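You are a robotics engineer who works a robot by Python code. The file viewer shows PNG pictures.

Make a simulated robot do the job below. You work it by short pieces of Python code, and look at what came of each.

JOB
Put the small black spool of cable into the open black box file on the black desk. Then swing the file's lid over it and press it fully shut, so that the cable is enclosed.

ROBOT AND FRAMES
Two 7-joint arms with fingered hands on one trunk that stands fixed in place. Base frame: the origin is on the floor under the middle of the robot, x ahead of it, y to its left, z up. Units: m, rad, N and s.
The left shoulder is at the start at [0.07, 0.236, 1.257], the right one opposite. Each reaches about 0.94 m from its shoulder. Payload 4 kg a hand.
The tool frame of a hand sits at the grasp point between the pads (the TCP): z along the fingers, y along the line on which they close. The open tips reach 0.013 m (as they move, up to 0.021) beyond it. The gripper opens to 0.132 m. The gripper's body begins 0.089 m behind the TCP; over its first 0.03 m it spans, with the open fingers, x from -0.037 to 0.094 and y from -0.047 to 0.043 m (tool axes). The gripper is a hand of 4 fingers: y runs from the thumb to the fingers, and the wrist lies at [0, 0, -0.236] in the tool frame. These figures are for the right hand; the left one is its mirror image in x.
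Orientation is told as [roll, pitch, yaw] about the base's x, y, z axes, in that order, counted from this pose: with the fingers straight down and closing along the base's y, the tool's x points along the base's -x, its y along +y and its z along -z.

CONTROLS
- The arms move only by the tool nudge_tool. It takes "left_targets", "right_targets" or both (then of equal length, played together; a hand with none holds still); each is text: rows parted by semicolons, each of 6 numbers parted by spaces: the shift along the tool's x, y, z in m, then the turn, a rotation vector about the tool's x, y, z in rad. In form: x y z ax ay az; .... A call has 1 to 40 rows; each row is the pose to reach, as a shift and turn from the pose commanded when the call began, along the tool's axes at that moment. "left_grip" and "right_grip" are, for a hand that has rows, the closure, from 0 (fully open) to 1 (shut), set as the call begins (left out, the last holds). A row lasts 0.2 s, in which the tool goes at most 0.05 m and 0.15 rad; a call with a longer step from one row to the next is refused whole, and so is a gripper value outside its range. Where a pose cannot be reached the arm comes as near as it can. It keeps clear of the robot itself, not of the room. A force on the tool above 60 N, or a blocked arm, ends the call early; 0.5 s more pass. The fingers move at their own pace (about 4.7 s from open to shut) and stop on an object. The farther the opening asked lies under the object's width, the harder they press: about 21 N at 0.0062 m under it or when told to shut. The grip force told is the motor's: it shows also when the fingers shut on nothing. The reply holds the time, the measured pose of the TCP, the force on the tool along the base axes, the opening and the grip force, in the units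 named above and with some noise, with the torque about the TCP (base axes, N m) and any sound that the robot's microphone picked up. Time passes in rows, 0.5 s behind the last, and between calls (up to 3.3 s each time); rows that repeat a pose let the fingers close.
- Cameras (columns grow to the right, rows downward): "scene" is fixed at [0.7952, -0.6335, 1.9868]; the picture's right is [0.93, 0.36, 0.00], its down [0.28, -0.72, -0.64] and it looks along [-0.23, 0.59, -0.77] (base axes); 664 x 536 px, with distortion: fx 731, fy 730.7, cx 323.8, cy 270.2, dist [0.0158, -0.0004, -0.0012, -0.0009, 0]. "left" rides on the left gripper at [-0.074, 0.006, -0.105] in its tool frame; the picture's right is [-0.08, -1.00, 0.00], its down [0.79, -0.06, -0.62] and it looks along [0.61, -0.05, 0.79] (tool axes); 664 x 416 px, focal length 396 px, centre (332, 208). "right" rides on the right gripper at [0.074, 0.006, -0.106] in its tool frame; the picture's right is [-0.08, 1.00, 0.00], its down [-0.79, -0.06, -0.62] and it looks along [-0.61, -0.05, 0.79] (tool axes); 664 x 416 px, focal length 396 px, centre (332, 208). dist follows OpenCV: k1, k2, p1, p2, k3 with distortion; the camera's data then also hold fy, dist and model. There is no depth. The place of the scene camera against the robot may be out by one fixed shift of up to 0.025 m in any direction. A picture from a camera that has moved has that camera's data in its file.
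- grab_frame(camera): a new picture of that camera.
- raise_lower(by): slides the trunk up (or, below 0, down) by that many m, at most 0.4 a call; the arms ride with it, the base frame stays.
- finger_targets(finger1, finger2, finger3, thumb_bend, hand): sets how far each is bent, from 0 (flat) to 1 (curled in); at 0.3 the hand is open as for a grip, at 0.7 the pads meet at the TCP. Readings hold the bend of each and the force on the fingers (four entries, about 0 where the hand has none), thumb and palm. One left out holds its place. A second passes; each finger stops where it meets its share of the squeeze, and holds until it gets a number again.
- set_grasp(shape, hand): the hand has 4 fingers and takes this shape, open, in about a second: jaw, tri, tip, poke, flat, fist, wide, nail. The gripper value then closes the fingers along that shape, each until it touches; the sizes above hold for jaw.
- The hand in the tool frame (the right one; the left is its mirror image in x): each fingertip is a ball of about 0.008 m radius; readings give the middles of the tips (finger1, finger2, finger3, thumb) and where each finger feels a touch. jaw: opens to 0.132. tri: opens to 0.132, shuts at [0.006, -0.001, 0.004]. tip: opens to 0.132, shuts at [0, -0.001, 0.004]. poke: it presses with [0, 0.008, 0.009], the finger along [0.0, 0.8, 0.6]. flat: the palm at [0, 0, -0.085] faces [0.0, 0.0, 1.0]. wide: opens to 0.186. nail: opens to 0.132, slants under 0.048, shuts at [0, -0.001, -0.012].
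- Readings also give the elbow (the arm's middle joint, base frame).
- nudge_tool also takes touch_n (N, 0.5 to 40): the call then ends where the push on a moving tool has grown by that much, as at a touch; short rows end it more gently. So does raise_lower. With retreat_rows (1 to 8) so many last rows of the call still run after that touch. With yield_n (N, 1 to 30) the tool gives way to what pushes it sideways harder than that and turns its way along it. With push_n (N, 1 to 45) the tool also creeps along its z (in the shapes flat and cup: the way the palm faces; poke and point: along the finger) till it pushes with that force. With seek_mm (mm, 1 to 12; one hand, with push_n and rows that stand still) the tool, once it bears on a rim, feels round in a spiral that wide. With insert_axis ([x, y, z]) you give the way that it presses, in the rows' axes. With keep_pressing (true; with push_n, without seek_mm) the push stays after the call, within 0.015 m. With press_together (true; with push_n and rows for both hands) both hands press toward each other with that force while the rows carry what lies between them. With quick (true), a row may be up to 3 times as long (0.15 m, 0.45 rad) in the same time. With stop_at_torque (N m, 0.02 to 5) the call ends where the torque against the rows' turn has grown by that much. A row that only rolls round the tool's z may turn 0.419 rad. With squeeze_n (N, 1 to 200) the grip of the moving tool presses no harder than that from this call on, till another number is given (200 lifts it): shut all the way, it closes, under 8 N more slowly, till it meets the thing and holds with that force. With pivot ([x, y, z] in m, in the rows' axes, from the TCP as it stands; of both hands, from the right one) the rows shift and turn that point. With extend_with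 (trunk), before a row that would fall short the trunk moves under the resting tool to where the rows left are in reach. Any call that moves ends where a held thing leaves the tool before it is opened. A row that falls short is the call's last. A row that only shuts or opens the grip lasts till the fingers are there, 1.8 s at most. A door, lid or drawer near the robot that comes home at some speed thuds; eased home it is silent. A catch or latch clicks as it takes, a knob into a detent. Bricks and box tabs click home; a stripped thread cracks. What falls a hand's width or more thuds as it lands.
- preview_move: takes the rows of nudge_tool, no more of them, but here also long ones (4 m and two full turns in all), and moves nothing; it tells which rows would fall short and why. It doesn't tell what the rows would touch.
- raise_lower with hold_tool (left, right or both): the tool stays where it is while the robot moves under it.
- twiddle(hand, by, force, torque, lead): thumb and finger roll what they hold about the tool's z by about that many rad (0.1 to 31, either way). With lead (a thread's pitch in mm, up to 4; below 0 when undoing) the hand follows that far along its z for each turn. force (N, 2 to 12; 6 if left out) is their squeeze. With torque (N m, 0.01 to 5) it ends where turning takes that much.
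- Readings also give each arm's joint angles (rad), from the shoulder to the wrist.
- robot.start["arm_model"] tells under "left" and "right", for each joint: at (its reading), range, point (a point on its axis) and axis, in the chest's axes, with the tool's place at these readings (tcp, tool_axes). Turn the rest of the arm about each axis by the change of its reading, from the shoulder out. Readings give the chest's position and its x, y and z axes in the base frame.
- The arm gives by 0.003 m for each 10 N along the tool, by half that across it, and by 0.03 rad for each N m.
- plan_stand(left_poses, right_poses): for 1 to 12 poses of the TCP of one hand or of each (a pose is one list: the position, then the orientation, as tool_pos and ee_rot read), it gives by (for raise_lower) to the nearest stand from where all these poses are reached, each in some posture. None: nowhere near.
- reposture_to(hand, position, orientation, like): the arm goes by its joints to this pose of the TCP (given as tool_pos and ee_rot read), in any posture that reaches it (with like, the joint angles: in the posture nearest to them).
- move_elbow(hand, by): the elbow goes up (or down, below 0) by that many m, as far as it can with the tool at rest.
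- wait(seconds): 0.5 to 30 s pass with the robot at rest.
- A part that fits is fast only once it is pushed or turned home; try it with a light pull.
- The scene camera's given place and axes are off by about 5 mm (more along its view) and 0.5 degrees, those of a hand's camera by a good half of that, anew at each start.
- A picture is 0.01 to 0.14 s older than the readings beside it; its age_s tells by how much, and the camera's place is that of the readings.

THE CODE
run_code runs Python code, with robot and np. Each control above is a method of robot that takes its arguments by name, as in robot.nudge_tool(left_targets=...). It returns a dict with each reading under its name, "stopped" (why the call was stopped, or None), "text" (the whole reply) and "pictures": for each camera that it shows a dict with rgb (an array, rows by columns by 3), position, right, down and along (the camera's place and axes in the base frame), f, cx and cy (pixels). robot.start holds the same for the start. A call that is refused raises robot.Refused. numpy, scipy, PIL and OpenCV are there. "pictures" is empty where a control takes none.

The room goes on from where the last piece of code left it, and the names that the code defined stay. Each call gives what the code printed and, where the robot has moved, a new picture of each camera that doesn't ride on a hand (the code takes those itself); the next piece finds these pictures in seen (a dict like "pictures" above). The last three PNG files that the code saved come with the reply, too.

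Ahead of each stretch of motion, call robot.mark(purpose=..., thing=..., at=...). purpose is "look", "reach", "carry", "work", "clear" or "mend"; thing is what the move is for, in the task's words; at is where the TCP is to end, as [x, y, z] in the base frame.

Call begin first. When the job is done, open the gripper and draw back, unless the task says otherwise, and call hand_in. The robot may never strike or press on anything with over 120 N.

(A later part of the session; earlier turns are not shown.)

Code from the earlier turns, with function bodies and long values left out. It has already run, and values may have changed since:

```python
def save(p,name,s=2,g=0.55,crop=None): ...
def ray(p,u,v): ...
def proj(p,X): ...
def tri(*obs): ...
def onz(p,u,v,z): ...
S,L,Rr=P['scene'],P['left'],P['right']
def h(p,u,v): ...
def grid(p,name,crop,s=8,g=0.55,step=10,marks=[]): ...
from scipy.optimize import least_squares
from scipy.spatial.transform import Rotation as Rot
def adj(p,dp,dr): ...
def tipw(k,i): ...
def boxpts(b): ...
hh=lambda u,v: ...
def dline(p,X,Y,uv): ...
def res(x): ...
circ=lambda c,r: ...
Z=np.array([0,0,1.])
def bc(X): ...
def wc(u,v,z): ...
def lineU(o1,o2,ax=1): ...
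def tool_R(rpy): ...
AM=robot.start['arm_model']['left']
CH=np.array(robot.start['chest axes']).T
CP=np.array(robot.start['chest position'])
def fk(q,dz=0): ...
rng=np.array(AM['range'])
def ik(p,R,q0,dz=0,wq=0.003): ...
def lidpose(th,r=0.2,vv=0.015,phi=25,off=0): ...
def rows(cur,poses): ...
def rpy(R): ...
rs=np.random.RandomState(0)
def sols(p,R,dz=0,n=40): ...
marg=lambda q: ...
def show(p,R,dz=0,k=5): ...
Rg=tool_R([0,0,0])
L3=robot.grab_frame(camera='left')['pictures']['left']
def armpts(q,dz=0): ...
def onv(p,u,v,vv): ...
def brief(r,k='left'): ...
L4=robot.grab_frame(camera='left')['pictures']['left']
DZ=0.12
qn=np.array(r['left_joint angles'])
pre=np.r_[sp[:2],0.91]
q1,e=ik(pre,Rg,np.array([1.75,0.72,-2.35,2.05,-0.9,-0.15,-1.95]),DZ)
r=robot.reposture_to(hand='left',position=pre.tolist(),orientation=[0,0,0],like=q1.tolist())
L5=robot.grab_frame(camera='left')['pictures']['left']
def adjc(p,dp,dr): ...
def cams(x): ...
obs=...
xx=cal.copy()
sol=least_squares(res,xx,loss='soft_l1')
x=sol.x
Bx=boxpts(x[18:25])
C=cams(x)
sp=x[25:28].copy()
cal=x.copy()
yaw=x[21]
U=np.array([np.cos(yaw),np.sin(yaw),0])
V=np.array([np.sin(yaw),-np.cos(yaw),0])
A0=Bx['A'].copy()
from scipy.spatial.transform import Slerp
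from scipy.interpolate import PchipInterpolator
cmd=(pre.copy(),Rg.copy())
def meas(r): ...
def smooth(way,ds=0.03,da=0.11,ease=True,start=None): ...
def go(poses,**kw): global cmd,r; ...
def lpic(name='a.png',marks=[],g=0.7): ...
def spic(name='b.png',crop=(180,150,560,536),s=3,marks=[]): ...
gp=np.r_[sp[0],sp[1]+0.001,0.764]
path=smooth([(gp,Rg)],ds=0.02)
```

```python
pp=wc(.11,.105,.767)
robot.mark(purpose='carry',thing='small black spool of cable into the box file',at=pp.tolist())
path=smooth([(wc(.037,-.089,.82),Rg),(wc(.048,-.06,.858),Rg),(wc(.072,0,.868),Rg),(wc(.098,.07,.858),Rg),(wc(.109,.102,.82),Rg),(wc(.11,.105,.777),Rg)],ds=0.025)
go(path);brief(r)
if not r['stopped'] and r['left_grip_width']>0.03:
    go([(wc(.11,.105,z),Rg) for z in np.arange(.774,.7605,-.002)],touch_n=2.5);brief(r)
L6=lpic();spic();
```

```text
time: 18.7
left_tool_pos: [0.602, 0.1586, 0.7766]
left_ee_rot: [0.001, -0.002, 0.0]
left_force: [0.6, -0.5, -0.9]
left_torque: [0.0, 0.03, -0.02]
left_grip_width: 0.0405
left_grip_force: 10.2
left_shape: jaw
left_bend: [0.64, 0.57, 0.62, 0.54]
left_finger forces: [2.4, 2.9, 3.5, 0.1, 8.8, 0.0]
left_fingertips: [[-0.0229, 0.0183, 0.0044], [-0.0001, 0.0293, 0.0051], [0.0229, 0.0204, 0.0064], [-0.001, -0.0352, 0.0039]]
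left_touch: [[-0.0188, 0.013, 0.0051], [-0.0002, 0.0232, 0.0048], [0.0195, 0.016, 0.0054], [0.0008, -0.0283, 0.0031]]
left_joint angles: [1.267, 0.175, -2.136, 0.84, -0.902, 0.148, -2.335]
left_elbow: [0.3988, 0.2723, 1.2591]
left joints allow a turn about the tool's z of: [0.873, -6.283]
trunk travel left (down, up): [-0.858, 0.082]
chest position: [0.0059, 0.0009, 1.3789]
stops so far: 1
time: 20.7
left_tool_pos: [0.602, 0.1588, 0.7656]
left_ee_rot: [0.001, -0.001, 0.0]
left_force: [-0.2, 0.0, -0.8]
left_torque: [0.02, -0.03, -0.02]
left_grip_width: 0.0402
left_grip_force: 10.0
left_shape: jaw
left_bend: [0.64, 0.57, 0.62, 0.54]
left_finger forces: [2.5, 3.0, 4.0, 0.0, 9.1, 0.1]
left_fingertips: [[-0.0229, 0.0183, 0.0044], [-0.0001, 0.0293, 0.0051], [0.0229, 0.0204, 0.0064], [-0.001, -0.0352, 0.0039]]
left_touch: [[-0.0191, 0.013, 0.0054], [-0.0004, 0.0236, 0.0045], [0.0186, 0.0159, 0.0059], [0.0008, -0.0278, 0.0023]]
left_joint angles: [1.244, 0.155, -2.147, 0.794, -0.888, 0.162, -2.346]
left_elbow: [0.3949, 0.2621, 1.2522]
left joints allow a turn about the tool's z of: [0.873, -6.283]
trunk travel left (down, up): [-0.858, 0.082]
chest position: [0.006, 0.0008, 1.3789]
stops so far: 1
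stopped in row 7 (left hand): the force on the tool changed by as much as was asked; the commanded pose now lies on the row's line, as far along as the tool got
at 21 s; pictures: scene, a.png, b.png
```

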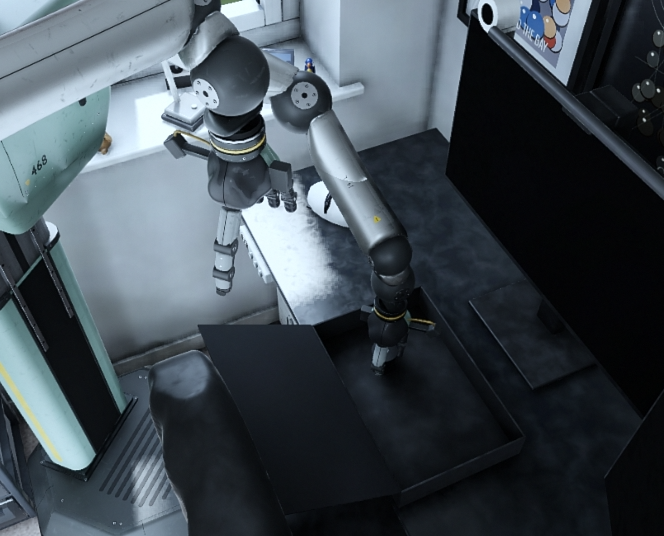

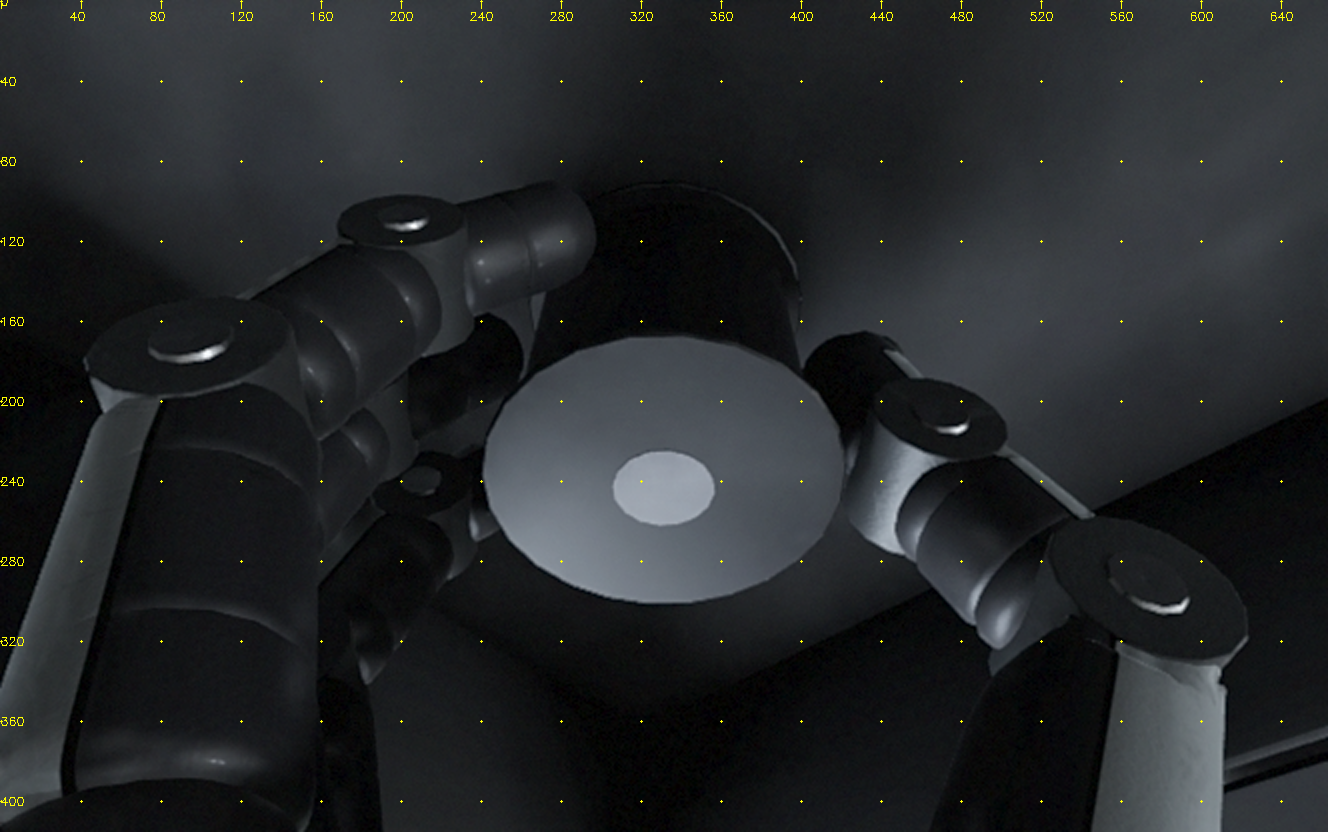

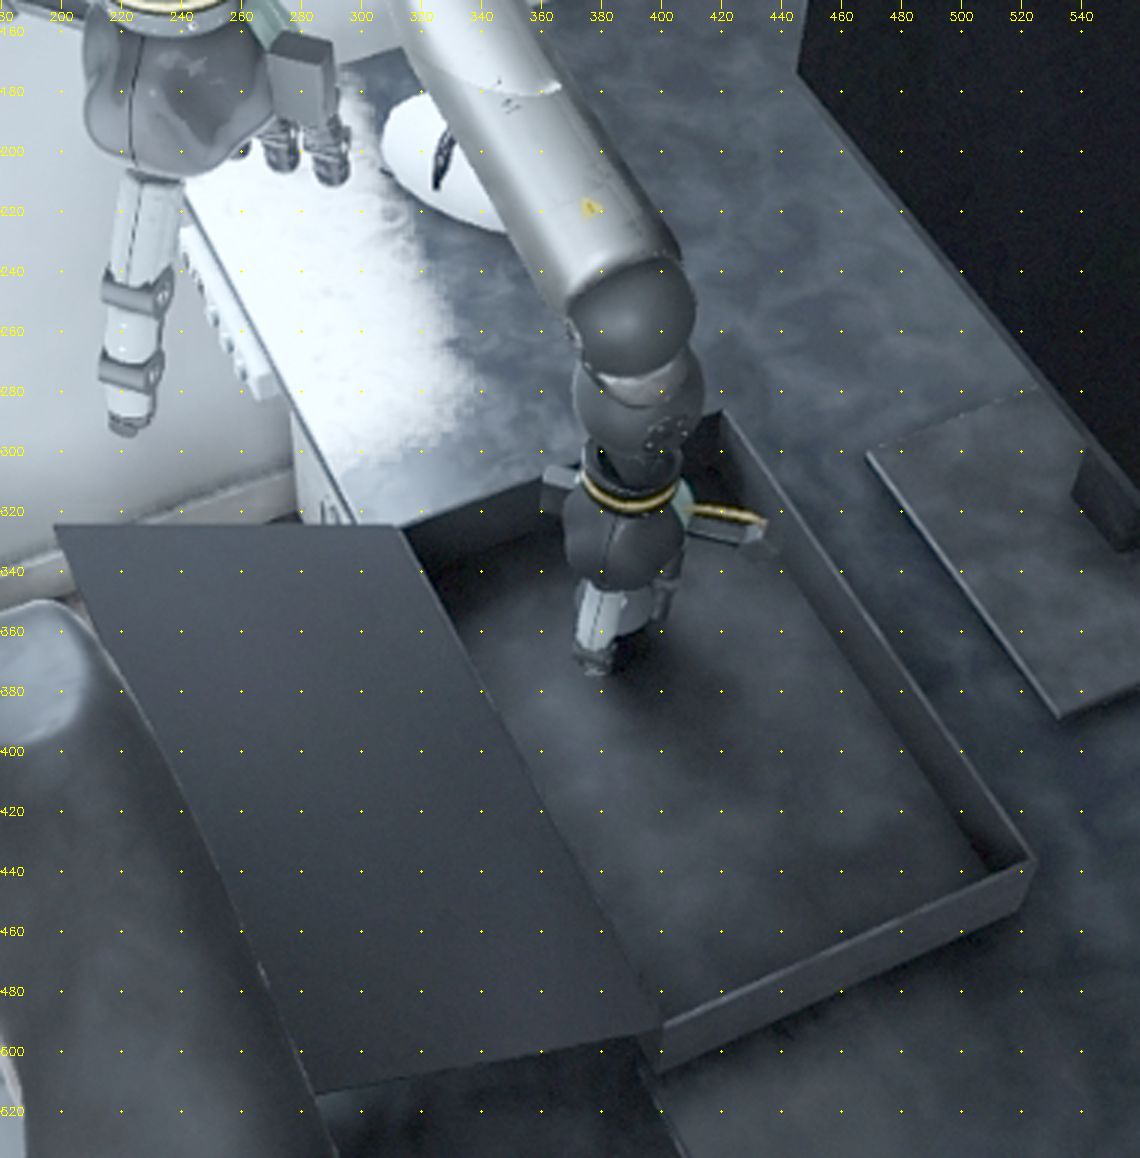

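```python
Sn=adj(seen['scene'],cal[0:3],cal[3:6])
print('lamp base',[onz(Sn,u,v,0.915) for u,v in [(161,116),(192,128),(183,91)]])
print('top edge of view',[ (lambda o,d:o+d*(0.57-o[1])/d[1])(*ray(Sn,u,0)) for u in (190,230,270)])
qc=np.array(r['left_joint angles'])
def lp(th,r=0.2,vv=0.03,phi=35,psi=0,off=0):
    th,phi,psi=np.radians([th,phi,psi])
    l=U*np.cos(th)+Z*np.sin(th);n=-U*np.sin(th)+Z*np.cos(th)
    z=(V*np.cos(psi)+U*np.sin(psi))*np.cos(phi)-Z*np.sin(phi);y=n-(n@z)*z;y/=np.linalg.norm(y)
    return A0+l*r+V*vv+n*off,np.c_[np.cross(y,z),y,z]
def sim(poses,q,dz,pr=3):
    old=rng[2,0];rng[2,0]=-2.2;out=[]
    for i,(p,R) in enumerate(poses):
        q,e=ik(p,R,q,dz);pts=fk(q,dz)[2];out.append(pts[3])
        if pr and (i%pr==0 or i==len(poses)-1): print(i,q.round(2),round(e,3),'elb',pts[3].round(2),'j5',pts[4].round(2),'wr',pts[5].round(2),'tcp',bc(p).round(2))
    rng[2,0]=old;out=np.array(out);print('  max y',out[out[:,1].argmax()].round(3));return q
TH0=np.degrees(cal[24]);print(TH0)
for dz in (0.12,0.19):
  for name,phis,psis in [('a',[35,35,35,38],[0,0,0,0]),('b',[35,25,25,38],[10,25,28,20])]:
    print('==',dz,name)
    f=lambda t,**k: lp(t,phi=np.interp(-t,[-150,-100,-50,-6],phis),psi=np.interp(-t,[-150,-100,-50,-6],psis),**k)
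    st=(wc(.11,.105,.7656+dz-.12),Rg)
    a=smooth([(wc(.1,.09,.88),Rg),f(TH0,vv=-0.05),f(TH0)],start=st)
    q=sim(a,qc,dz,6);sim([f(t) for t in np.linspace(TH0,6,25)],q,dz,4)
```

```text
lamp base [array([-0.0547,  0.5064,  0.915 ]), array([0.0316, 0.4933, 0.915 ]), array([-0.0511,  0.6077,  0.915 ])]
top edge of view [array([0.0312, 0.57  , 1.1863]), array([0.1231, 0.57  , 1.2051]), array([0.2108, 0.57  , 1.223 ])]
149.66017675249904
== 0.12 a
0 [ 1.28  0.17 -2.14  0.83 -0.91  0.16 -2.34] 0.0 elb [0.4  0.27 1.26] j5 [0.59 0.15 1.1 ] wr [0.6  0.16 1.02] tcp [0.11 0.1  0.78]
6 [ 1.44  0.57 -1.96  1.49 -0.95  0.   -2.01] 0.0 elb [0.37 0.4  1.33] j5 [0.54 0.21 1.2 ] wr [0.54 0.2  1.12] tcp [0.07 0.07 0.89]
12 [ 1.16  1.05 -1.91  2.13 -0.44 -0.36 -1.7 ] 0.0 elb [0.25 0.52 1.29] j5 [0.35 0.3  1.15] wr [0.35 0.24 1.1 ] tcp [-0.05 -0.02  0.9 ]
18 [ 0.56  1.05 -2.03  2.28  0.67 -0.47 -2.08] 0.0 elb [0.16 0.52 1.2 ] j5 [0.13 0.28 1.06] wr [0.17 0.21 1.04] tcp [-0.17 -0.05  0.9 ]
22 [ 0.59  0.83 -1.92  2.17  0.64 -0.61 -1.95] 0.0 elb [0.2  0.47 1.16] j5 [0.18 0.22 1.04] wr [0.21 0.15 1.04] tcp [-0.17  0.03  0.9 ]
  max y [0.19  0.541 1.261]
0 [ 0.59  0.83 -1.92  2.17  0.64 -0.61 -1.95] 0.0 elb [0.2  0.47 1.16] j5 [0.18 0.22 1.04] wr [0.21 0.15 1.04] tcp [-0.17  0.03  0.9 ]
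4 [ 0.73  1.03 -1.83  2.32  0.38 -0.63 -1.34] 0.0 elb [0.2  0.52 1.22] j5 [0.22 0.26 1.11] wr [0.25 0.19 1.1 ] tcp [-0.12  0.03  0.96]
8 [ 0.9   1.2  -1.73  2.31  0.08 -0.49 -0.71] 0.0 elb [0.19 0.55 1.28] j5 [0.28 0.31 1.16] wr [0.31 0.24 1.13] tcp [-0.04  0.03  1.  ]
12 [ 0.97  1.26 -1.66  2.15 -0.06 -0.26 -0.26] 0.0 elb [0.18 0.56 1.3 ] j5 [0.33 0.36 1.17] wr [0.36 0.3  1.13] tcp [0.04 0.03 0.99]
16 [ 0.95  1.22 -1.63  1.89 -0.08 -0.05  0.1 ] 0.0 elb [0.19 0.55 1.29] j5 [0.37 0.4  1.14] wr [0.42 0.35 1.1 ] tcp [0.12 0.03 0.96]
20 [ 0.88  1.1  -1.59  1.59 -0.08  0.12  0.47] 0.0 elb [0.21 0.53 1.26] j5 [0.41 0.43 1.09] wr [0.46 0.39 1.04] tcp [0.17 0.03 0.9 ]
24 [ 0.75  0.92 -1.5   1.26 -0.09  0.26  0.87] 0.0 elb [0.23 0.49 1.21] j5 [0.43 0.43 1.02] wr [0.48 0.41 0.97] tcp [0.2  0.03 0.82]
  max y [0.178 0.557 1.3  ]
== 0.12 b
0 [ 1.28  0.17 -2.14  0.83 -0.91  0.16 -2.34] 0.0 elb [0.4  0.27 1.26] j5 [0.59 0.15 1.1 ] wr [0.6  0.16 1.02] tcp [0.11 0.1  0.78]
6 [ 1.44  0.57 -1.96  1.49 -0.95 -0.02 -2.  ] 0.0 elb [0.37 0.4  1.33] j5 [0.54 0.21 1.2 ] wr [0.54 0.2  1.12] tcp [0.08 0.07 0.89]
12 [ 1.18  1.03 -1.92  2.12 -0.46 -0.43 -1.67] 0.0 elb [0.25 0.52 1.29] j5 [0.35 0.29 1.16] wr [0.35 0.24 1.1 ] tcp [-0.04 -0.01  0.9 ]
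18 [ 0.53  1.01 -2.03  2.3   0.8  -0.59 -2.19] 0.0 elb [0.16 0.51 1.19] j5 [0.12 0.27 1.06] wr [0.16 0.2  1.05] tcp [-0.15 -0.06  0.9 ]
23 [ 0.47  0.73 -1.91  2.15  0.94 -0.7  -2.16] 0.0 elb [0.19 0.44 1.12] j5 [0.14 0.18 1.03] wr [0.19 0.12 1.04] tcp [-0.17  0.03  0.9 ]
  max y [0.198 0.536 1.259]
0 [ 0.47  0.73 -1.91  2.15  0.94 -0.7  -2.16] 0.0 elb [0.19 0.44 1.12] j5 [0.14 0.18 1.03] wr [0.19 0.12 1.04] tcp [-0.17  0.03  0.9 ]
4 [ 0.45  0.81 -1.82  2.29  1.06 -0.71 -1.95] 0.0 elb [0.18 0.47 1.14] j5 [0.15 0.2  1.07] wr [0.21 0.15 1.08] tcp [-0.12  0.03  0.96]
8 [ 0.5   0.92 -1.74  2.31  1.06 -0.69 -1.55] 0.0 elb [0.18 0.49 1.17] j5 [0.18 0.22 1.08] wr [0.24 0.18 1.1 ] tcp [-0.04  0.03  1.  ]
12 [ 0.61  1.08 -1.66  2.22  0.75 -0.66 -0.79] 0.0 elb [0.18 0.53 1.22] j5 [0.24 0.29 1.09] wr [0.3  0.23 1.09] tcp [0.04 0.03 0.99]
16 [ 0.63  1.11 -1.58  2.01  0.55 -0.52 -0.08] 0.0 elb [0.18 0.53 1.23] j5 [0.29 0.33 1.07] wr [0.35 0.28 1.06] tcp [0.12 0.03 0.96]
20 [ 0.65  1.07 -1.49  1.75  0.27 -0.34  0.54] 0.0 elb [0.19 0.53 1.23] j5 [0.35 0.37 1.05] wr [0.4  0.33 1.02] tcp [0.17 0.03 0.9 ]
24 [ 0.62  0.94 -1.41  1.45  0.08 -0.16  1.02] 0.0 elb [0.21 0.5  1.19] j5 [0.39 0.39 1.01] wr [0.44 0.35 0.97] tcp [0.2  0.03 0.82]
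  max y [0.176 0.534 1.233]
== 0.19 a
0 [ 1.28  0.18 -2.13  0.86 -0.91  0.15 -2.33] 0.0 elb [0.4  0.27 1.33] j5 [0.59 0.15 1.17] wr [0.6  0.16 1.09] tcp [0.11 0.1  0.85]
6 [ 1.24  0.72 -1.94  1.64 -0.69 -0.15 -1.92] 0.0 elb [0.33 0.44 1.35] j5 [0.47 0.25 1.19] wr [0.47 0.22 1.12] tcp [0.02 0.03 0.89]
12 [ 0.83  1.04 -1.97  2.06  0.06 -0.41 -1.9 ] 0.0 elb [0.21 0.52 1.3 ] j5 [0.25 0.31 1.12] wr [0.27 0.24 1.08] tcp [-0.1  -0.05  0.9 ]
18 [ 0.44  0.85 -1.95  1.99  0.73 -0.4  -1.98] 0.0 elb [0.17 0.48 1.22] j5 [0.13 0.25 1.06] wr [0.17 0.18 1.04] tcp [-0.18 -0.02  0.9 ]
20 [ 0.5   0.76 -1.9   1.94  0.63 -0.48 -1.9 ] 0.0 elb [0.19 0.45 1.2 ] j5 [0.18 0.22 1.05] wr [0.21 0.15 1.04] tcp [-0.17  0.03  0.9 ]
  max y [0.209 0.52  1.303]
0 [ 0.5   0.76 -1.9   1.94  0.63 -0.48 -1.9 ] 0.0 elb [0.19 0.45 1.2 ] j5 [0.18 0.22 1.05] wr [0.21 0.15 1.04] tcp [-0.17  0.03  0.9 ]
4 [ 0.59  0.94 -1.79  2.12  0.44 -0.5  -1.39] 0.0 elb [0.19 0.5  1.26] j5 [0.22 0.26 1.11] wr [0.25 0.19 1.1 ] tcp [-0.12  0.03  0.96]
8 [ 0.71  1.1  -1.69  2.13  0.2  -0.4  -0.84] 0.0 elb [0.19 0.53 1.31] j5 [0.27 0.31 1.16] wr [0.31 0.24 1.13] tcp [-0.04  0.03  1.  ]
12 [ 0.77  1.16 -1.61  1.98  0.05 -0.2  -0.38] 0.0 elb [0.19 0.54 1.33] j5 [0.33 0.36 1.17] wr [0.36 0.3  1.13] tcp [0.04 0.03 0.99]
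16 [ 0.77  1.11 -1.55  1.71 -0.    0.01  0.01] 0.0 elb [0.2  0.53 1.32] j5 [0.37 0.4  1.14] wr [0.42 0.35 1.1 ] tcp [0.12 0.03 0.96]
20 [ 0.71  0.96 -1.48  1.37 -0.05  0.2   0.37] 0.0 elb [0.22 0.5  1.28] j5 [0.41 0.42 1.09] wr [0.46 0.39 1.04] tcp [0.17 0.03 0.9 ]
24 [ 0.62  0.74 -1.36  0.95 -0.12  0.38  0.73] 0.0 elb [0.24 0.45 1.23] j5 [0.43 0.42 1.03] wr [0.48 0.41 0.97] tcp [0.2  0.03 0.82]
  max y [0.185 0.541 1.328]
== 0.19 b
0 [ 1.28  0.18 -2.13  0.86 -0.91  0.15 -2.33] 0.0 elb [0.4  0.27 1.33] j5 [0.59 0.15 1.17] wr [0.6  0.16 1.09] tcp [0.11 0.1  0.85]
6 [ 1.24  0.71 -1.95  1.64 -0.69 -0.19 -1.91] 0.0 elb [0.33 0.44 1.35] j5 [0.47 0.25 1.19] wr [0.47 0.22 1.12] tcp [0.03 0.03 0.89]
12 [ 0.84  1.02 -1.99  2.07  0.09 -0.51 -1.91] 0.0 elb [0.22 0.52 1.3 ] j5 [0.25 0.3  1.12] wr [0.27 0.23 1.08] tcp [-0.09 -0.04  0.9 ]
18 [ 0.34  0.8  -1.98  1.99  1.   -0.45 -2.09] 0.0 elb [0.14 0.46 1.2 ] j5 [0.08 0.23 1.05] wr [0.13 0.18 1.04] tcp [-0.17 -0.05  0.9 ]
21 [ 0.42  0.67 -1.9   1.92  0.87 -0.58 -2.02] 0.0 elb [0.18 0.43 1.18] j5 [0.14 0.18 1.04] wr [0.19 0.12 1.04] tcp [-0.17  0.03  0.9 ]
  max y [0.215 0.516 1.301]
0 [ 0.42  0.67 -1.9   1.92  0.87 -0.58 -2.02] 0.0 elb [0.18 0.43 1.18] j5 [0.14 0.18 1.04] wr [0.19 0.12 1.04] tcp [-0.17  0.03  0.9 ]
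4 [ 0.4   0.77 -1.81  2.07  0.98 -0.59 -1.79] 0.0 elb [0.17 0.45 1.2 ] j5 [0.15 0.2  1.08] wr [0.21 0.15 1.08] tcp [-0.12  0.03  0.96]
8 [ 0.41  0.86 -1.72  2.09  0.99 -0.57 -1.43] 0.0 elb [0.17 0.48 1.22] j5 [0.18 0.23 1.09] wr [0.24 0.18 1.1 ] tcp [-0.04  0.03  1.  ]
12 [ 0.48  0.98 -1.62  2.02  0.77 -0.53 -0.78] 0.0 elb [0.17 0.51 1.25] j5 [0.24 0.28 1.1 ] wr [0.3  0.23 1.09] tcp [0.04 0.03 0.99]
16 [ 0.49  0.99 -1.51  1.8   0.59 -0.4  -0.12] 0.0 elb [0.17 0.51 1.26] j5 [0.29 0.33 1.08] wr [0.35 0.28 1.06] tcp [0.12 0.03 0.96]
20 [ 0.5   0.93 -1.4   1.53  0.32 -0.22  0.47] 0.0 elb [0.19 0.5  1.25] j5 [0.34 0.37 1.05] wr [0.4  0.33 1.02] tcp [0.17 0.03 0.9 ]
24 [ 0.49  0.77 -1.29  1.18  0.09 -0.02  0.91] 0.0 elb [0.2  0.46 1.21] j5 [0.39 0.38 1.01] wr [0.44 0.35 0.97] tcp [0.2  0.03 0.82]
  max y [0.171 0.511 1.261]
at 21 s; pictures: none, as the robot has not moved
```

```python
lo=np.array([-.08,.52,1.19]);hi=np.array([.15,.59,1.27])
def dl(e): return np.linalg.norm(np.maximum(0,np.maximum(lo-e,e-hi)))
def sim2(poses,q,dz,lim=-2.2):
    old=rng[2,0];rng[2,0]=lim;out=[];em=0
    for i,(p,R) in enumerate(poses):
        q,e=ik(p,R,q,dz);out.append(fk(q,dz)[2][3]);em=max(em,e)
    rng[2,0]=old;d=[dl(e) for e in out];i=int(np.argmin(d));return q,round(d[i],3),out[i].round(2),round(em,3)
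dz=0.2
for phis,psis,rr in [([35,35,35,38],[0,0,0,0],.2),([45,55,50,40],[0,0,0,0],.22),([48,60,55,42],[15,0,-10,0],.22),([50,65,60,42],[25,10,-20,0],.22),([42,55,55,42],[0,-15,-20,0],.22),([45,70,60,42],[10,0,-30,-10],.22)]:
    f=lambda t,**k: lp(t,r=rr,phi=np.interp(-t,[-150,-100,-50,-6],phis),psi=np.interp(-t,[-150,-100,-50,-6],psis),**k)
    st=(wc(.11,.105,.7656+dz-.12),Rg)
    p0,R0=f(TH0)
    oop=max(abs(np.degrees(np.arcsin(f(t)[1][:,2]@(-U*np.sin(np.radians(t))+Z*np.cos(np.radians(t)))))) for t in range(6,150,4))
    a=smooth([(wc(.08,.06,.92),Rg),(p0-0.085*R0[:,2],R0),f(TH0)],start=st)
    q,*o=sim2(a,qc,dz);sw=[f(t) for t in np.linspace(TH0,6,25)];q2,*o2=sim2(sw,q,dz)
    qq=q.copy();qq[2]=-2.6;qq[0]+=0.4;qq,_=ik(p0,R0,qq,dz);q3,*o3=sim2(sw,qq,dz,-2.35)
    print(phis,psis,'oop',round(oop),o,o2,'| elbow fwd',qq.round(2),o3)
```

```text
[35, 35, 35, 38] [0, 0, 0, 0] oop 38 [np.float64(0.025), array([0.17, 0.51, 1.26]), np.float64(0.0)] [np.float64(0.05), array([0.2 , 0.5 , 1.28]), np.float64(0.0)] | elbow fwd [ 0.82  0.6  -2.36  1.88  0.88 -0.57 -1.7 ] [np.float64(0.121), array([0.26, 0.49, 1.32]), np.float64(0.0)]
[45, 55, 50, 40] [0, 0, 0, 0] oop 40 [np.float64(0.052), array([0.2 , 0.5 , 1.27]), np.float64(0.0)] [np.float64(0.085), array([0.23, 0.49, 1.28]), np.float64(0.0)] | elbow fwd [ 0.93  0.57 -2.35  2.01  0.65 -0.81 -1.49] [np.float64(0.125), array([0.26, 0.47, 1.29]), np.float64(0.0)]
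[48, 60, 55, 42] [15, 0, -10, 0] oop 42 [np.float64(0.096), array([0.23, 0.47, 1.26]), np.float64(0.0)] [np.float64(0.071), array([0.2 , 0.47, 1.24]), np.float64(0.0)] | elbow fwd [ 0.83  0.47 -2.3   2.    0.87 -1.08 -1.59] [np.float64(0.107), array([0.25, 0.48, 1.29]), np.float64(0.0)]
[50, 65, 60, 42] [25, 10, -20, 0] oop 43 [np.float64(0.134), array([0.14, 0.39, 1.16]), np.float64(0.001)] [np.float64(0.135), array([0.07, 0.39, 1.15]), np.float64(0.0)] | elbow fwd [ 0.58  0.45 -2.06  1.96  1.12 -1.15 -1.97] [np.float64(0.089), array([0.16, 0.43, 1.18]), np.float64(0.0)]
[42, 55, 55, 42] [0, -15, -20, 0] oop 42 [np.float64(0.042), array([0.19, 0.5 , 1.26]), np.float64(0.0)] [np.float64(0.084), array([0.23, 0.49, 1.27]), np.float64(0.0)] | elbow fwd [ 0.89  0.57 -2.36  1.99  0.75 -0.75 -1.59] [np.float64(0.139), array([0.27, 0.45, 1.28]), np.float64(0.0)]
[45, 70, 60, 42] [10, 0, -30, -10] oop 41 [np.float64(0.064), array([0.2 , 0.48, 1.25]), np.float64(0.0)] [np.float64(0.081), array([0.21, 0.46, 1.23]), np.float64(0.0)] | elbow fwd [ 0.84  0.5  -2.33  1.99  0.87 -0.96 -1.63] [np.float64(0.143), array([0.28, 0.45, 1.28]), np.float64(0.0)]
at 21 s; pictures: none, as the robot has not moved
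```

```python
import time
PT=np.array(AM['point']);AX=np.array(AM['axis']);AX/=np.linalg.norm(AX,axis=1)[:,None];AT=np.array(AM['at'])
KK=[np.array([[0,-a[2],a[1]],[a[2],0,-a[0]],[-a[1],a[0],0]]) for a in AX];K2=[k@k for k in KK];I3=np.eye(3);TA=np.array(AM['tool_axes']).T;TC=np.array(AM['tcp'])
def fkj(q,dz):
    R=CH.copy();t=CP+[0,0,dz];ps=[];ax=[]
    for i in range(7):
        ps.append(R@PT[i]+t);ax.append(R@AX[i]);d=q[i]-AT[i]
        Ri=I3+np.sin(d)*KK[i]+(1-np.cos(d))*K2[i];t=t+R@(PT[i]-Ri@PT[i]);R=R@Ri
    p=R@TC+t;ps=np.array(ps);ax=np.array(ax)
    return p,R@TA,ps,np.r_[np.cross(ax,p-ps).T,ax.T]
def track(poses,q,dz):
    Q=[];PS=[]
    for p,R in poses:
        for k in range(2):
            a,b,ps,J=fkj(q,dz);E=R@b.T;e=np.r_[p-a,.5*np.array([E[2,1]-E[1,2],E[0,2]-E[2,0],E[1,0]-E[0,1]])]
            q=q+J.T@np.linalg.solve(J@J.T+1e-5*np.eye(6),e)
        Q.append(q);PS.append(ps)
    return np.array(Q),np.array(PS)
# model check on the moves made so far
qa=np.array([1.712,0.763,-2.327,2.051,-0.927,-0.19,-1.957]);qb=np.array([1.267,0.686,-2.194,1.682,-0.771,-0.318,-2.199])
print(track(smooth([(gp,Rg)],ds=.02,start=(pre,Rg)),qa,.12)[0][-1],qb)
print(track(path,qb,.12)[0][-1],[1.267,0.175,-2.136,0.84,-0.902,0.148,-2.335])
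KN=[-150,-105,-55,-5]
def mk(w,rr=.215):
    a=PchipInterpolator(KN,w[:4]);b=PchipInterpolator(KN,w[4:8])
    return lambda t,**k: lp(t,**{**dict(r=rr,phi=float(a(-t)),psi=float(b(-t))),**k})
def ev(w,pr=False):
    f=mk(w);p0,R0=f(TH0);ths=np.linspace(TH0,6,17);sw=[f(t) for t in ths]
    a=smooth([(wc(.08,.06,.92),Rg),(p0-0.085*R0[:,2],R0),(p0,R0)],ds=.04,da=.15,start=st)
    Q,PS=track(a+sw,qc,.2)
    oop=max(abs(np.degrees(np.arcsin(s[1][:,2]@(-U*np.sin(np.radians(t))+Z*np.cos(np.radians(t)))))) for t,s in zip(ths,sw))
    cl=min(dl(e) for e in PS[:,3]);m=min(marg(q) for q in Q);wx=PS[:,4:6,0].min()
    if pr:
        print('oop',oop,'cl',cl,'m',m,'wx',wx)
        for q,ps in list(zip(Q,PS))[::2]: print(q.round(2),ps[3].round(2),ps[4].round(2),ps[5].round(2),round(dl(ps[3]),3))
    return -min(cl,.15)+.01*max(0,oop-42)+max(0,.2-m)+max(0,.17-wx)+1e-5*(np.sum(np.diff(w[:4])**2)+np.sum(np.diff(w[4:8])**2))/3+.01*max(0,max(w[:4])-65)
w=np.array([48,60,55,42,10,0,-10,0.]);b=ev(w);t0=time.time();n=0
while time.time()-t0<25:
    w2=w+rs.randn(8)*rs.choice([1,3,7])*(rs.rand(8)<.5);c=ev(w2);n+=1
    if c<b: w,b=w2,c
print(n,w.round(1),b);ev(w,True)
```

```text
[ 1.3726  0.6067 -2.3753  1.6795 -0.6663 -0.2484 -2.1193] [ 1.267  0.686 -2.194  1.682 -0.771 -0.318 -2.199]
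[ 1.2596  0.1523 -2.1468  0.7927 -0.9033  0.1768 -2.3479] [1.267, 0.175, -2.136, 0.84, -0.902, 0.148, -2.335]
2742 [48.7 43.3 42.6 42.  -3.6 -2.8 -0.3  1.7] -0.05922134012715474
oop 41.99933682872011 cl 0.05936489322222911 m 0.19999273846388466 wx 0.190041401487368
[ 1.28  0.21 -2.12  0.91 -0.91  0.12 -2.32] [0.4  0.28 1.35] [0.58 0.15 1.18] [0.59 0.16 1.1 ] 0.35
[ 1.4   0.41 -2.06  1.33 -0.99 -0.03 -2.18] [0.39 0.35 1.39] [0.55 0.17 1.24] [0.55 0.17 1.16] 0.319
[ 1.37  0.62 -1.97  1.62 -0.94 -0.12 -1.92] [0.36 0.41 1.39] [0.5  0.21 1.25] [0.49 0.2  1.17] 0.264
[ 1.3   0.8  -1.91  1.89 -0.83 -0.25 -1.67] [0.32 0.46 1.38] [0.44 0.24 1.25] [0.43 0.21 1.18] 0.21
[ 1.19  0.93 -1.9   2.11 -0.66 -0.42 -1.49] [0.28 0.5  1.36] [0.37 0.26 1.24] [0.35 0.21 1.18] 0.163
[ 1.03  1.   -1.91  2.25 -0.39 -0.62 -1.44] [0.25 0.51 1.34] [0.3  0.26 1.22] [0.28 0.2  1.17] 0.12
[ 0.81  0.99 -1.94  2.31  0.05 -0.78 -1.56] [0.22 0.51 1.31] [0.23 0.26 1.19] [0.22 0.18 1.16] 0.076
[ 0.67  0.88 -1.94  2.26  0.35 -0.82 -1.66] [0.21 0.48 1.26] [0.19 0.22 1.15] [0.21 0.15 1.14] 0.072
[ 0.67  0.73 -1.91  2.03  0.27 -0.76 -1.54] [0.23 0.45 1.23] [0.23 0.19 1.11] [0.24 0.12 1.09] 0.113
[ 0.68  0.81 -1.85  2.1   0.22 -0.74 -1.38] [0.23 0.47 1.25] [0.23 0.21 1.13] [0.25 0.14 1.11] 0.094
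[ 0.74  0.96 -1.75  2.19  0.07 -0.66 -1.02] [0.22 0.5  1.29] [0.26 0.25 1.17] [0.28 0.18 1.15] 0.071
[ 0.81  1.08 -1.67  2.18 -0.08 -0.53 -0.67] [0.21 0.53 1.33] [0.3  0.29 1.2 ] [0.32 0.22 1.17] 0.079
[ 0.87  1.15 -1.61  2.09 -0.17 -0.36 -0.38] [0.2  0.54 1.35] [0.34 0.33 1.22] [0.36 0.27 1.18] 0.091
[ 0.88  1.15 -1.57  1.92 -0.21 -0.19 -0.16] [0.2  0.54 1.35] [0.37 0.37 1.21] [0.41 0.31 1.16] 0.094
[ 0.85  1.09 -1.53  1.69 -0.2  -0.04  0.06] [0.21 0.53 1.34] [0.4  0.4  1.18] [0.44 0.35 1.13] 0.089
[ 0.79  0.98 -1.49  1.41 -0.18  0.11  0.3 ] [0.23 0.51 1.3 ] [0.43 0.42 1.13] [0.47 0.38 1.08] 0.084
[ 0.7   0.81 -1.42  1.09 -0.18  0.26  0.59] [0.24 0.47 1.26] [0.44 0.42 1.07] [0.49 0.4  1.01] 0.102
at 21 s; pictures: none, as the robot has not moved
```

```python
f=mk(np.array([47,55,52,42,0,-5,-12,0.]))
def handpts(op):
    y=op/2+0.009;yd=0.029+(y-0.009)*0.53;pts=[]
    for xx,s in [(-.023,1),(0,1),(.023,1),(0,-1)]:
        a,b,c=np.array([xx,s*y,.005]),np.array([xx,s*yd,-.017]),np.array([xx,s*.052,-.047])
        pts+=[(a,.008),((a+b)/2,.009),(b,.0105),((b+c)/2,.011),(c,.012)]
    pts+=[(np.array([0,0,-.125]),.05),(np.array([-.08,.006,-.11]),.025),(np.array([0,0,-.236]),.05)]
    return pts
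def liddist(p,R,th,op):
    t=np.radians(th);l=U*np.cos(t)+Z*np.sin(t);n=-U*np.sin(t)+Z*np.cos(t);out=[]
    for c,rad in handpts(op):
        d=p+R@c-A0;a,b,h_=d@l,d@V,d@n
        out.append(np.linalg.norm([max(0,-a,a-.25),max(0,-b,b-.377),max(0,abs(h_)-.0015)])-rad)
    return min(out)
qs=np.array(r['left_joint angles'])
for vv,off in [(-.06,-.04),(-.06,-.07)]:
    pg=f(TH0,vv=vv,off=off)
    qg,e=ik(*pg,np.array([1.15,.7,-2.5,2.25,.65,-.85,-1.5]),.2);print(qg,e,fk(qg,.2)[2][3],bc(pg[0]))
    for s in np.linspace(0,1,11):
        p,R,ps=fk(qs+(qg-qs)*s,.2);print(bc(p).round(3),'lid %.3f'%liddist(p,R,TH0,.07),'lamp %.3f'%dl(ps[3]),ps[4].round(2),ps[5].round(2))
    a=smooth([f(TH0,vv=-.015,off=-.008),f(TH0)],start=pg);print([round(liddist(*p,TH0,.07),3) for p in a])
    sw=[f(t) for t in np.linspace(TH0,6,25)]
    print(sim2(a+sw,qg,.2,-2.5)[1:],sim2(a+sw,qg,.2,-2.25)[1:])
print([round(liddist(*f(t),t,.022),4) for t in np.linspace(TH0,6,13)])
sh=lambda ps:[(p-[0,0,.08],R) for p,R in ps]
print(robot.preview_move(left_targets=rows(cmd,sh([(wc(.08,.06,.92),Rg),pg]+sw[::2])))['text'])
print(robot.plan_stand(left_poses=[list(p)+list(rpy(R)) for p,R in [pg]+sw[::3]])['text'])
```

```text
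[ 1.0014  0.7641 -2.5656  2.225   0.8632 -0.7405 -1.6825] 4.193010295315927e-05 [0.2761 0.4633 1.2947] [-0.1653 -0.06    0.9426]
[0.108 0.102 0.849] lid 0.079 lamp 0.359 [0.59 0.15 1.16] [0.6  0.16 1.08]
[0.086 0.101 0.82 ] lid 0.049 lamp 0.338 [0.55 0.16 1.13] [0.57 0.16 1.06]
[0.054 0.096 0.8  ] lid 0.015 lamp 0.317 [0.52 0.17 1.11] [0.53 0.16 1.03]
[0.015 0.087 0.789] lid -0.009 lamp 0.295 [0.47 0.19 1.09] [0.48 0.16 1.01]
[-0.027  0.074  0.788] lid -0.012 lamp 0.273 [0.43 0.2  1.07] [0.43 0.17 1.  ]
[-0.069  0.057  0.798] lid -0.011 lamp 0.251 [0.38 0.22 1.07] [0.38 0.17 1.  ]
[-0.106  0.038  0.818] lid -0.008 lamp 0.229 [0.33 0.23 1.06] [0.33 0.17 1.01]
[-0.135  0.017  0.845] lid -0.009 lamp 0.207 [0.28 0.24 1.07] [0.29 0.18 1.03]
[-0.155 -0.006  0.877] lid 0.004 lamp 0.184 [0.24 0.25 1.08] [0.24 0.18 1.05]
[-0.165 -0.031  0.911] lid 0.032 lamp 0.162 [0.19 0.26 1.11] [0.21 0.19 1.08]
[-0.165 -0.06   0.943] lid 0.062 lamp 0.140 [0.16 0.27 1.13] [0.18 0.19 1.12]
[np.float64(0.053), np.float64(0.036), np.float64(0.027), np.float64(0.016), np.float64(0.011)]
(np.float64(0.134), array([0.27, 0.47, 1.29]), np.float64(0.0)) (np.float64(0.082), array([0.22, 0.49, 1.27]), np.float64(0.0))
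[ 1.078   0.8462 -2.5656  2.3042  0.7856 -0.7372 -1.6682] 3.259236511773636e-05 [0.2708 0.4841 1.3203] [-0.1502 -0.06    0.9685]
[0.108 0.102 0.849] lid 0.079 lamp 0.359 [0.59 0.15 1.16] [0.6  0.16 1.08]
[0.09  0.098 0.823] lid 0.054 lamp 0.337 [0.56 0.16 1.14] [0.57 0.16 1.06]
[0.062 0.091 0.805] lid 0.023 lamp 0.314 [0.52 0.18 1.11] [0.53 0.17 1.04]
[0.027 0.079 0.796] lid -0.008 lamp 0.292 [0.48 0.2  1.1 ] [0.49 0.17 1.02]
[-0.012  0.065  0.797] lid -0.008 lamp 0.269 [0.43 0.21 1.09] [0.44 0.18 1.02]
[-0.052  0.047  0.809] lid -0.011 lamp 0.246 [0.39 0.23 1.08] [0.39 0.18 1.02]
[-0.088  0.028  0.83 ] lid -0.008 lamp 0.223 [0.34 0.24 1.08] [0.34 0.19 1.03]
[-0.117  0.008  0.86 ] lid 0.002 lamp 0.200 [0.29 0.25 1.09] [0.29 0.19 1.04]
[-0.137 -0.013  0.895] lid 0.028 lamp 0.178 [0.25 0.26 1.11] [0.25 0.19 1.07]
[-0.148 -0.035  0.932] lid 0.047 lamp 0.156 [0.2  0.27 1.13] [0.22 0.2  1.1 ]
[-0.15  -0.06   0.968] lid 0.069 lamp 0.136 [0.17 0.28 1.16] [0.19 0.2  1.14]
[np.float64(0.058), np.float64(0.043), np.float64(0.033), np.float64(0.026), np.float64(0.017), np.float64(0.011)]
(np.float64(0.128), array([0.27, 0.48, 1.31]), np.float64(0.0)) (np.float64(0.076), array([0.22, 0.5 , 1.29]), np.float64(0.0))
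[np.float64(0.0028), np.float64(0.0039), np.float64(0.0055), np.float64(0.0073), np.float64(0.0089), np.float64(0.0101), np.float64(0.0101), np.float64(0.0089), np.float64(0.0074), np.float64(0.0055), np.float64(0.0036), np.float64(0.0023), np.float64(0.002)]
left hand would fall short: row 14, 15 (row 14: joint 3, 7 at its end (1 is at the shoulder); short by 0.015 m and 1.937 rad; another posture of the arm reaches the last pose; with extend_with the robot looks for a place from which the rows are in reach)
left fingertips at the last pose, as now bent (base frame): [[0.615, 0.256, 0.75], [0.637, 0.264, 0.76], [0.652, 0.283, 0.756], [0.612, 0.302, 0.715]]
by: -0.5
at 21 s; pictures: scene
```

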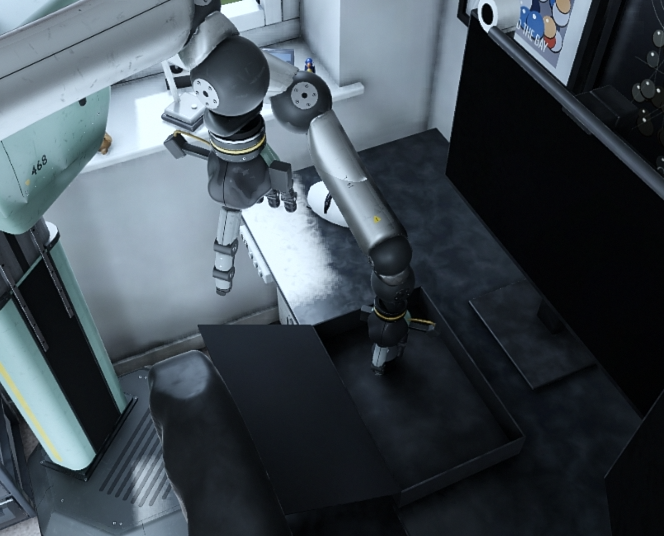

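```python
print(rows(cmd,sh(sw[-6:])).replace(';','\n'))
for s in (0.08,0.06,0.04,0.0):
    sh=lambda ps:[(p-[0,0,s],R) for p,R in ps]
    print(s,robot.preview_move(left_targets=rows(cmd,sh([(wc(.08,.06,.92),Rg),pg]+sw)))['text'].split('\n')[0])
for t in (TH0,120,90,60,30,6):
    p,R=f(t);print(t,rpy(R),robot.plan_stand(left_poses=[[float(a) for a in list(p)+list(rpy(R))]])['text'])
print(tool_R([-0.578,-0.095,0.41])@[0.61,-0.05,0.79],L3['along'])
```

```text
0.00699 0.09758 -0.07991 0.66096 0.81108 -2.81069
 -0.00163 0.10619 -0.06105 0.67021 0.89063 -2.91001
 -0.00881 0.11335 -0.04103 -0.63447 -0.92195 2.82007
 -0.01447 0.11901 -0.02005 -0.58375 -0.93848 2.66603
 -0.01856 0.12309 0.00165 -0.53049 -0.95463 2.49813
 -0.02102 0.12554 0.02383 -0.47756 -0.97027 2.32155
0.08 left hand would fall short: row 24, 25, 26, 27 (row 24: joint 3, 7 at its end (1 is at the shoulder); short by 0.009 m and 2.059 rad; another posture of the arm reaches the last pose; with extend_with the robot looks for a place from which the rows are in reach)
0.06 left hand would fall short: row 24, 25, 26, 27 (row 24: joint 3, 7 at its end (1 is at the shoulder); short by 0.008 m and 2.059 rad; another posture of the arm reaches the last pose; with extend_with the robot looks for a place from which the rows are in reach)
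0.04 left hand would fall short: row 24, 25, 26, 27 (row 24: joint 3, 7 at its end (1 is at the shoulder); short by 0.008 m and 2.042 rad; another posture of the arm reaches the last pose; with extend_with the robot looks for a place from which the rows are in reach)
0.0 left hand would fall short: row 2, 24, 25, 26, 27 (row 2: joint 4 at its end (1 is at the shoulder); short by 0.023 m and 0.157 rad; another posture of the arm reaches the last pose; with extend_with the robot looks for a place from which the rows are in reach)
149.66017675249904 [-0.6138  0.4599  1.3461] by: 0.0
120 [-0.2038  0.6006  1.9486] by: 0.0
90 [0.0748 0.6131 2.3552] by: 0.0
60 [0.3436 0.5696 2.734 ] by: 0.0
30 [ 0.6158  0.4228 -3.0343] by: 0.0
6 [ 0.8281  0.1042 -2.4598] by: -0.1
[-0.313  -0.6523 -0.6894] [-0.319  -0.6519 -0.688 ]
at 21 s; pictures: scene
```

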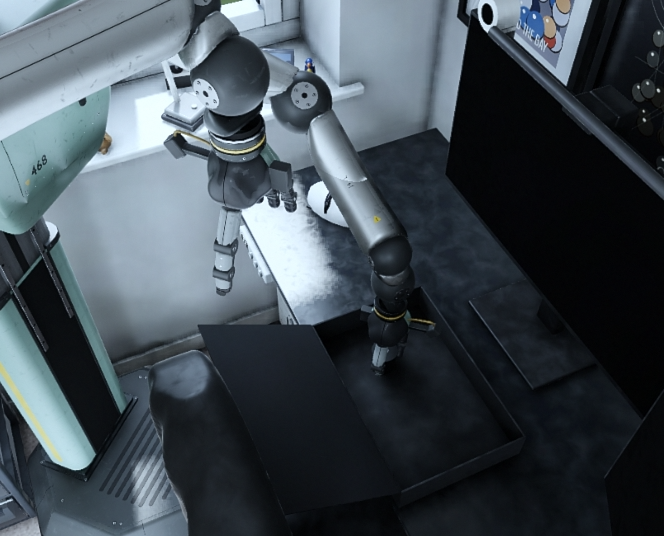

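```python
def rows(cur,poses):
    p0,R0=cur;out=[];prev=np.zeros(3)
    for p,R in poses:
        v=Rot.from_matrix(R0.T@R).as_rotvec();a=np.linalg.norm(v)
        if a>1e-6:
            v2=v*(1-2*np.pi/a)
            if np.linalg.norm(v2-prev)<np.linalg.norm(v-prev): v=v2
        prev=v;out.append(' '.join('%.5f'%c for c in np.r_[R0.T@(p-p0),v]))
    return '; '.join(out)
def mk(w):
    a=PchipInterpolator(KN,w[:4]);b=PchipInterpolator(KN,w[4:8])
    return lambda t,**k: lp(t,**{**dict(r=w[8]/500,phi=float(a(-t)),psi=float(b(-t))),**k})
def transit(w,f):
    pg=f(TH0,vv=-.045,off=-.025)
    Rm=Slerp([0,1],Rot.from_matrix([Rg,pg[1]]))(.55).as_matrix();Rm=Rot.from_rotvec(np.radians(w[9:12])).as_matrix()@Rm
    return [(wc(-.03,0.02+w[12]/500,.90+w[13]/500),Rm),pg]
def ev(w,pr=False):
    f=mk(w);ths=np.linspace(TH0,6,15);sw=[f(t) for t in ths]
    a=smooth(transit(w,f),ds=.04,da=.15,start=st)
    Q,PS=track(a+[f(TH0,vv=0)]+sw,qs,.2)
    oop=max(abs(np.degrees(np.arcsin(s[1][:,2]@(-U*np.sin(np.radians(t))+Z*np.cos(np.radians(t)))))) for t,s in zip(ths,sw))
    cl=min(dl(e) for e in PS[:,3]);m=min(marg(q) for q in Q);wx=PS[:,4:6,0].min()
    if pr:
        print('oop',oop,'cl',cl,'m',m,'wx',wx,'lid',np.round([liddist(*p,TH0,.07) for p in a],3))
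        for q,ps in list(zip(Q,PS))[::2]: print(q.round(2),ps[3].round(2),ps[4].round(2),ps[5].round(2),round(dl(ps[3]),3))
    return -min(cl,.15)+.01*max(0,oop-42)+max(0,.15-m)+max(0,.16-wx)+1e-5*(np.sum(np.diff(w[:4])**2)+np.sum(np.diff(w[4:8])**2)+np.sum(w[9:]**2))/1.5+.01*max(0,max(w[:4])-65)+.01*max(0,85-w[8],w[8]-108)+.01*max(0,-w[13]-5,w[12]-10)+.3*max(0,-2.2-Q[:,2].min())
best=[]
for w in ([48,55,52,42,10,-5,-10,0,95,0,0,0,0,0],[48,55,52,42,25,10,-10,0,90,0,0,0,0,0],[40,45,45,42,-15,-25,-25,-20,95,0,0,0,0,0]):
    w=np.array(w,float);b=ev(w);t0=time.time()
    while time.time()-t0<16:
        w2=w+rs.randn(14)*rs.choice([1,2,5])*(rs.rand(14)<.4);c=ev(w2)
        if c<b: w,b=w2,c
    print(w.round(1),b);best.append((b,w))
w=min(best,key=lambda a:a[0])[1];ev(w,True)
```

```text
[ 58.8  37.1  48.3  43.2  14.9  -7.6 -14.5 -12.3  94.7  15.3  -9.5   0.8
   1.1  -2.2] -0.1123579239908266
[ 58.2  61.5  58.3  44.1  14.3 -17.4 -24.2 -28.6  85.   20.9  -3.7   7.2
  -0.1   2. ] -0.11278524462232556
[ 42.   37.5  37.2  37.2 -14.2 -18.3 -21.5 -22.   85.4  22.  -20.9   9.
  -0.8   0.4] -0.07221136378354032
oop 42.0592291893429 cl 0.12624395582379458 m 0.25759233429187556 wx 0.21434960535689274 lid [0.076 0.072 0.073 0.072 0.065 0.057 0.048 0.039 0.032 0.027 0.027 0.029
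 0.032 0.037 0.039]
[ 1.25  0.2  -2.11  0.88 -0.89  0.09 -2.26] [0.39 0.28 1.34] [0.58 0.15 1.17] [0.59 0.16 1.09] 0.349
[ 1.26  0.37 -1.99  1.29 -0.93 -0.22 -1.88] [0.38 0.34 1.35] [0.53 0.15 1.19] [0.52 0.14 1.11] 0.305
[ 1.23  0.45 -1.93  1.54 -1.   -0.46 -1.48] [0.37 0.36 1.34] [0.48 0.14 1.2 ] [0.46 0.13 1.13] 0.282
[ 1.18  0.45 -1.89  1.7  -1.12 -0.66 -1.05] [0.37 0.36 1.33] [0.44 0.12 1.2 ] [0.41 0.11 1.13] 0.274
[ 1.11  0.49 -1.86  1.84 -1.14 -0.8  -0.73] [0.35 0.37 1.31] [0.4  0.12 1.2 ] [0.36 0.1  1.13] 0.254
[ 1.03  0.64 -1.87  2.   -0.88 -0.92 -0.7 ] [0.32 0.42 1.3 ] [0.35 0.16 1.19] [0.31 0.13 1.13] 0.201
[ 0.95  0.77 -2.    2.12 -0.31 -1.01 -0.91] [0.28 0.46 1.29] [0.29 0.21 1.17] [0.26 0.15 1.12] 0.145
[ 0.9   0.79 -2.2   2.15  0.32 -1.01 -1.2 ] [0.26 0.47 1.28] [0.21 0.23 1.13] [0.22 0.16 1.11] 0.126
[ 0.86  0.61 -1.99  1.97 -0.03 -1.02 -0.94] [0.29 0.41 1.25] [0.27 0.17 1.12] [0.26 0.09 1.09] 0.173
[ 0.85  0.8  -1.68  2.05 -0.49 -0.74 -0.53] [0.27 0.46 1.28] [0.34 0.21 1.19] [0.32 0.15 1.14] 0.13
[ 0.93  0.89 -1.56  2.   -0.7  -0.46 -0.24] [0.26 0.49 1.31] [0.39 0.25 1.23] [0.38 0.19 1.17] 0.127
[ 0.97  0.94 -1.51  1.88 -0.75 -0.27 -0.14] [0.26 0.5  1.33] [0.43 0.29 1.24] [0.43 0.24 1.18] 0.127
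[ 0.97  0.94 -1.47  1.69 -0.75 -0.09 -0.1 ] [0.26 0.5  1.33] [0.46 0.33 1.23] [0.47 0.29 1.16] 0.127
[ 0.94  0.89 -1.45  1.42 -0.72  0.1  -0.07] [0.27 0.49 1.32] [0.49 0.37 1.19] [0.51 0.34 1.12] 0.13
[ 0.87  0.76 -1.43  1.05 -0.69  0.34  0.  ] [0.28 0.45 1.29] [0.51 0.4  1.13] [0.53 0.38 1.06] 0.145
[ 0.86  0.41 -1.57  0.29 -0.66  0.84  0.16] [0.31 0.37 1.25] [0.52 0.42 1.07] [0.54 0.41 0.99] 0.218
at 21 s; pictures: none, as the robot has not moved
```

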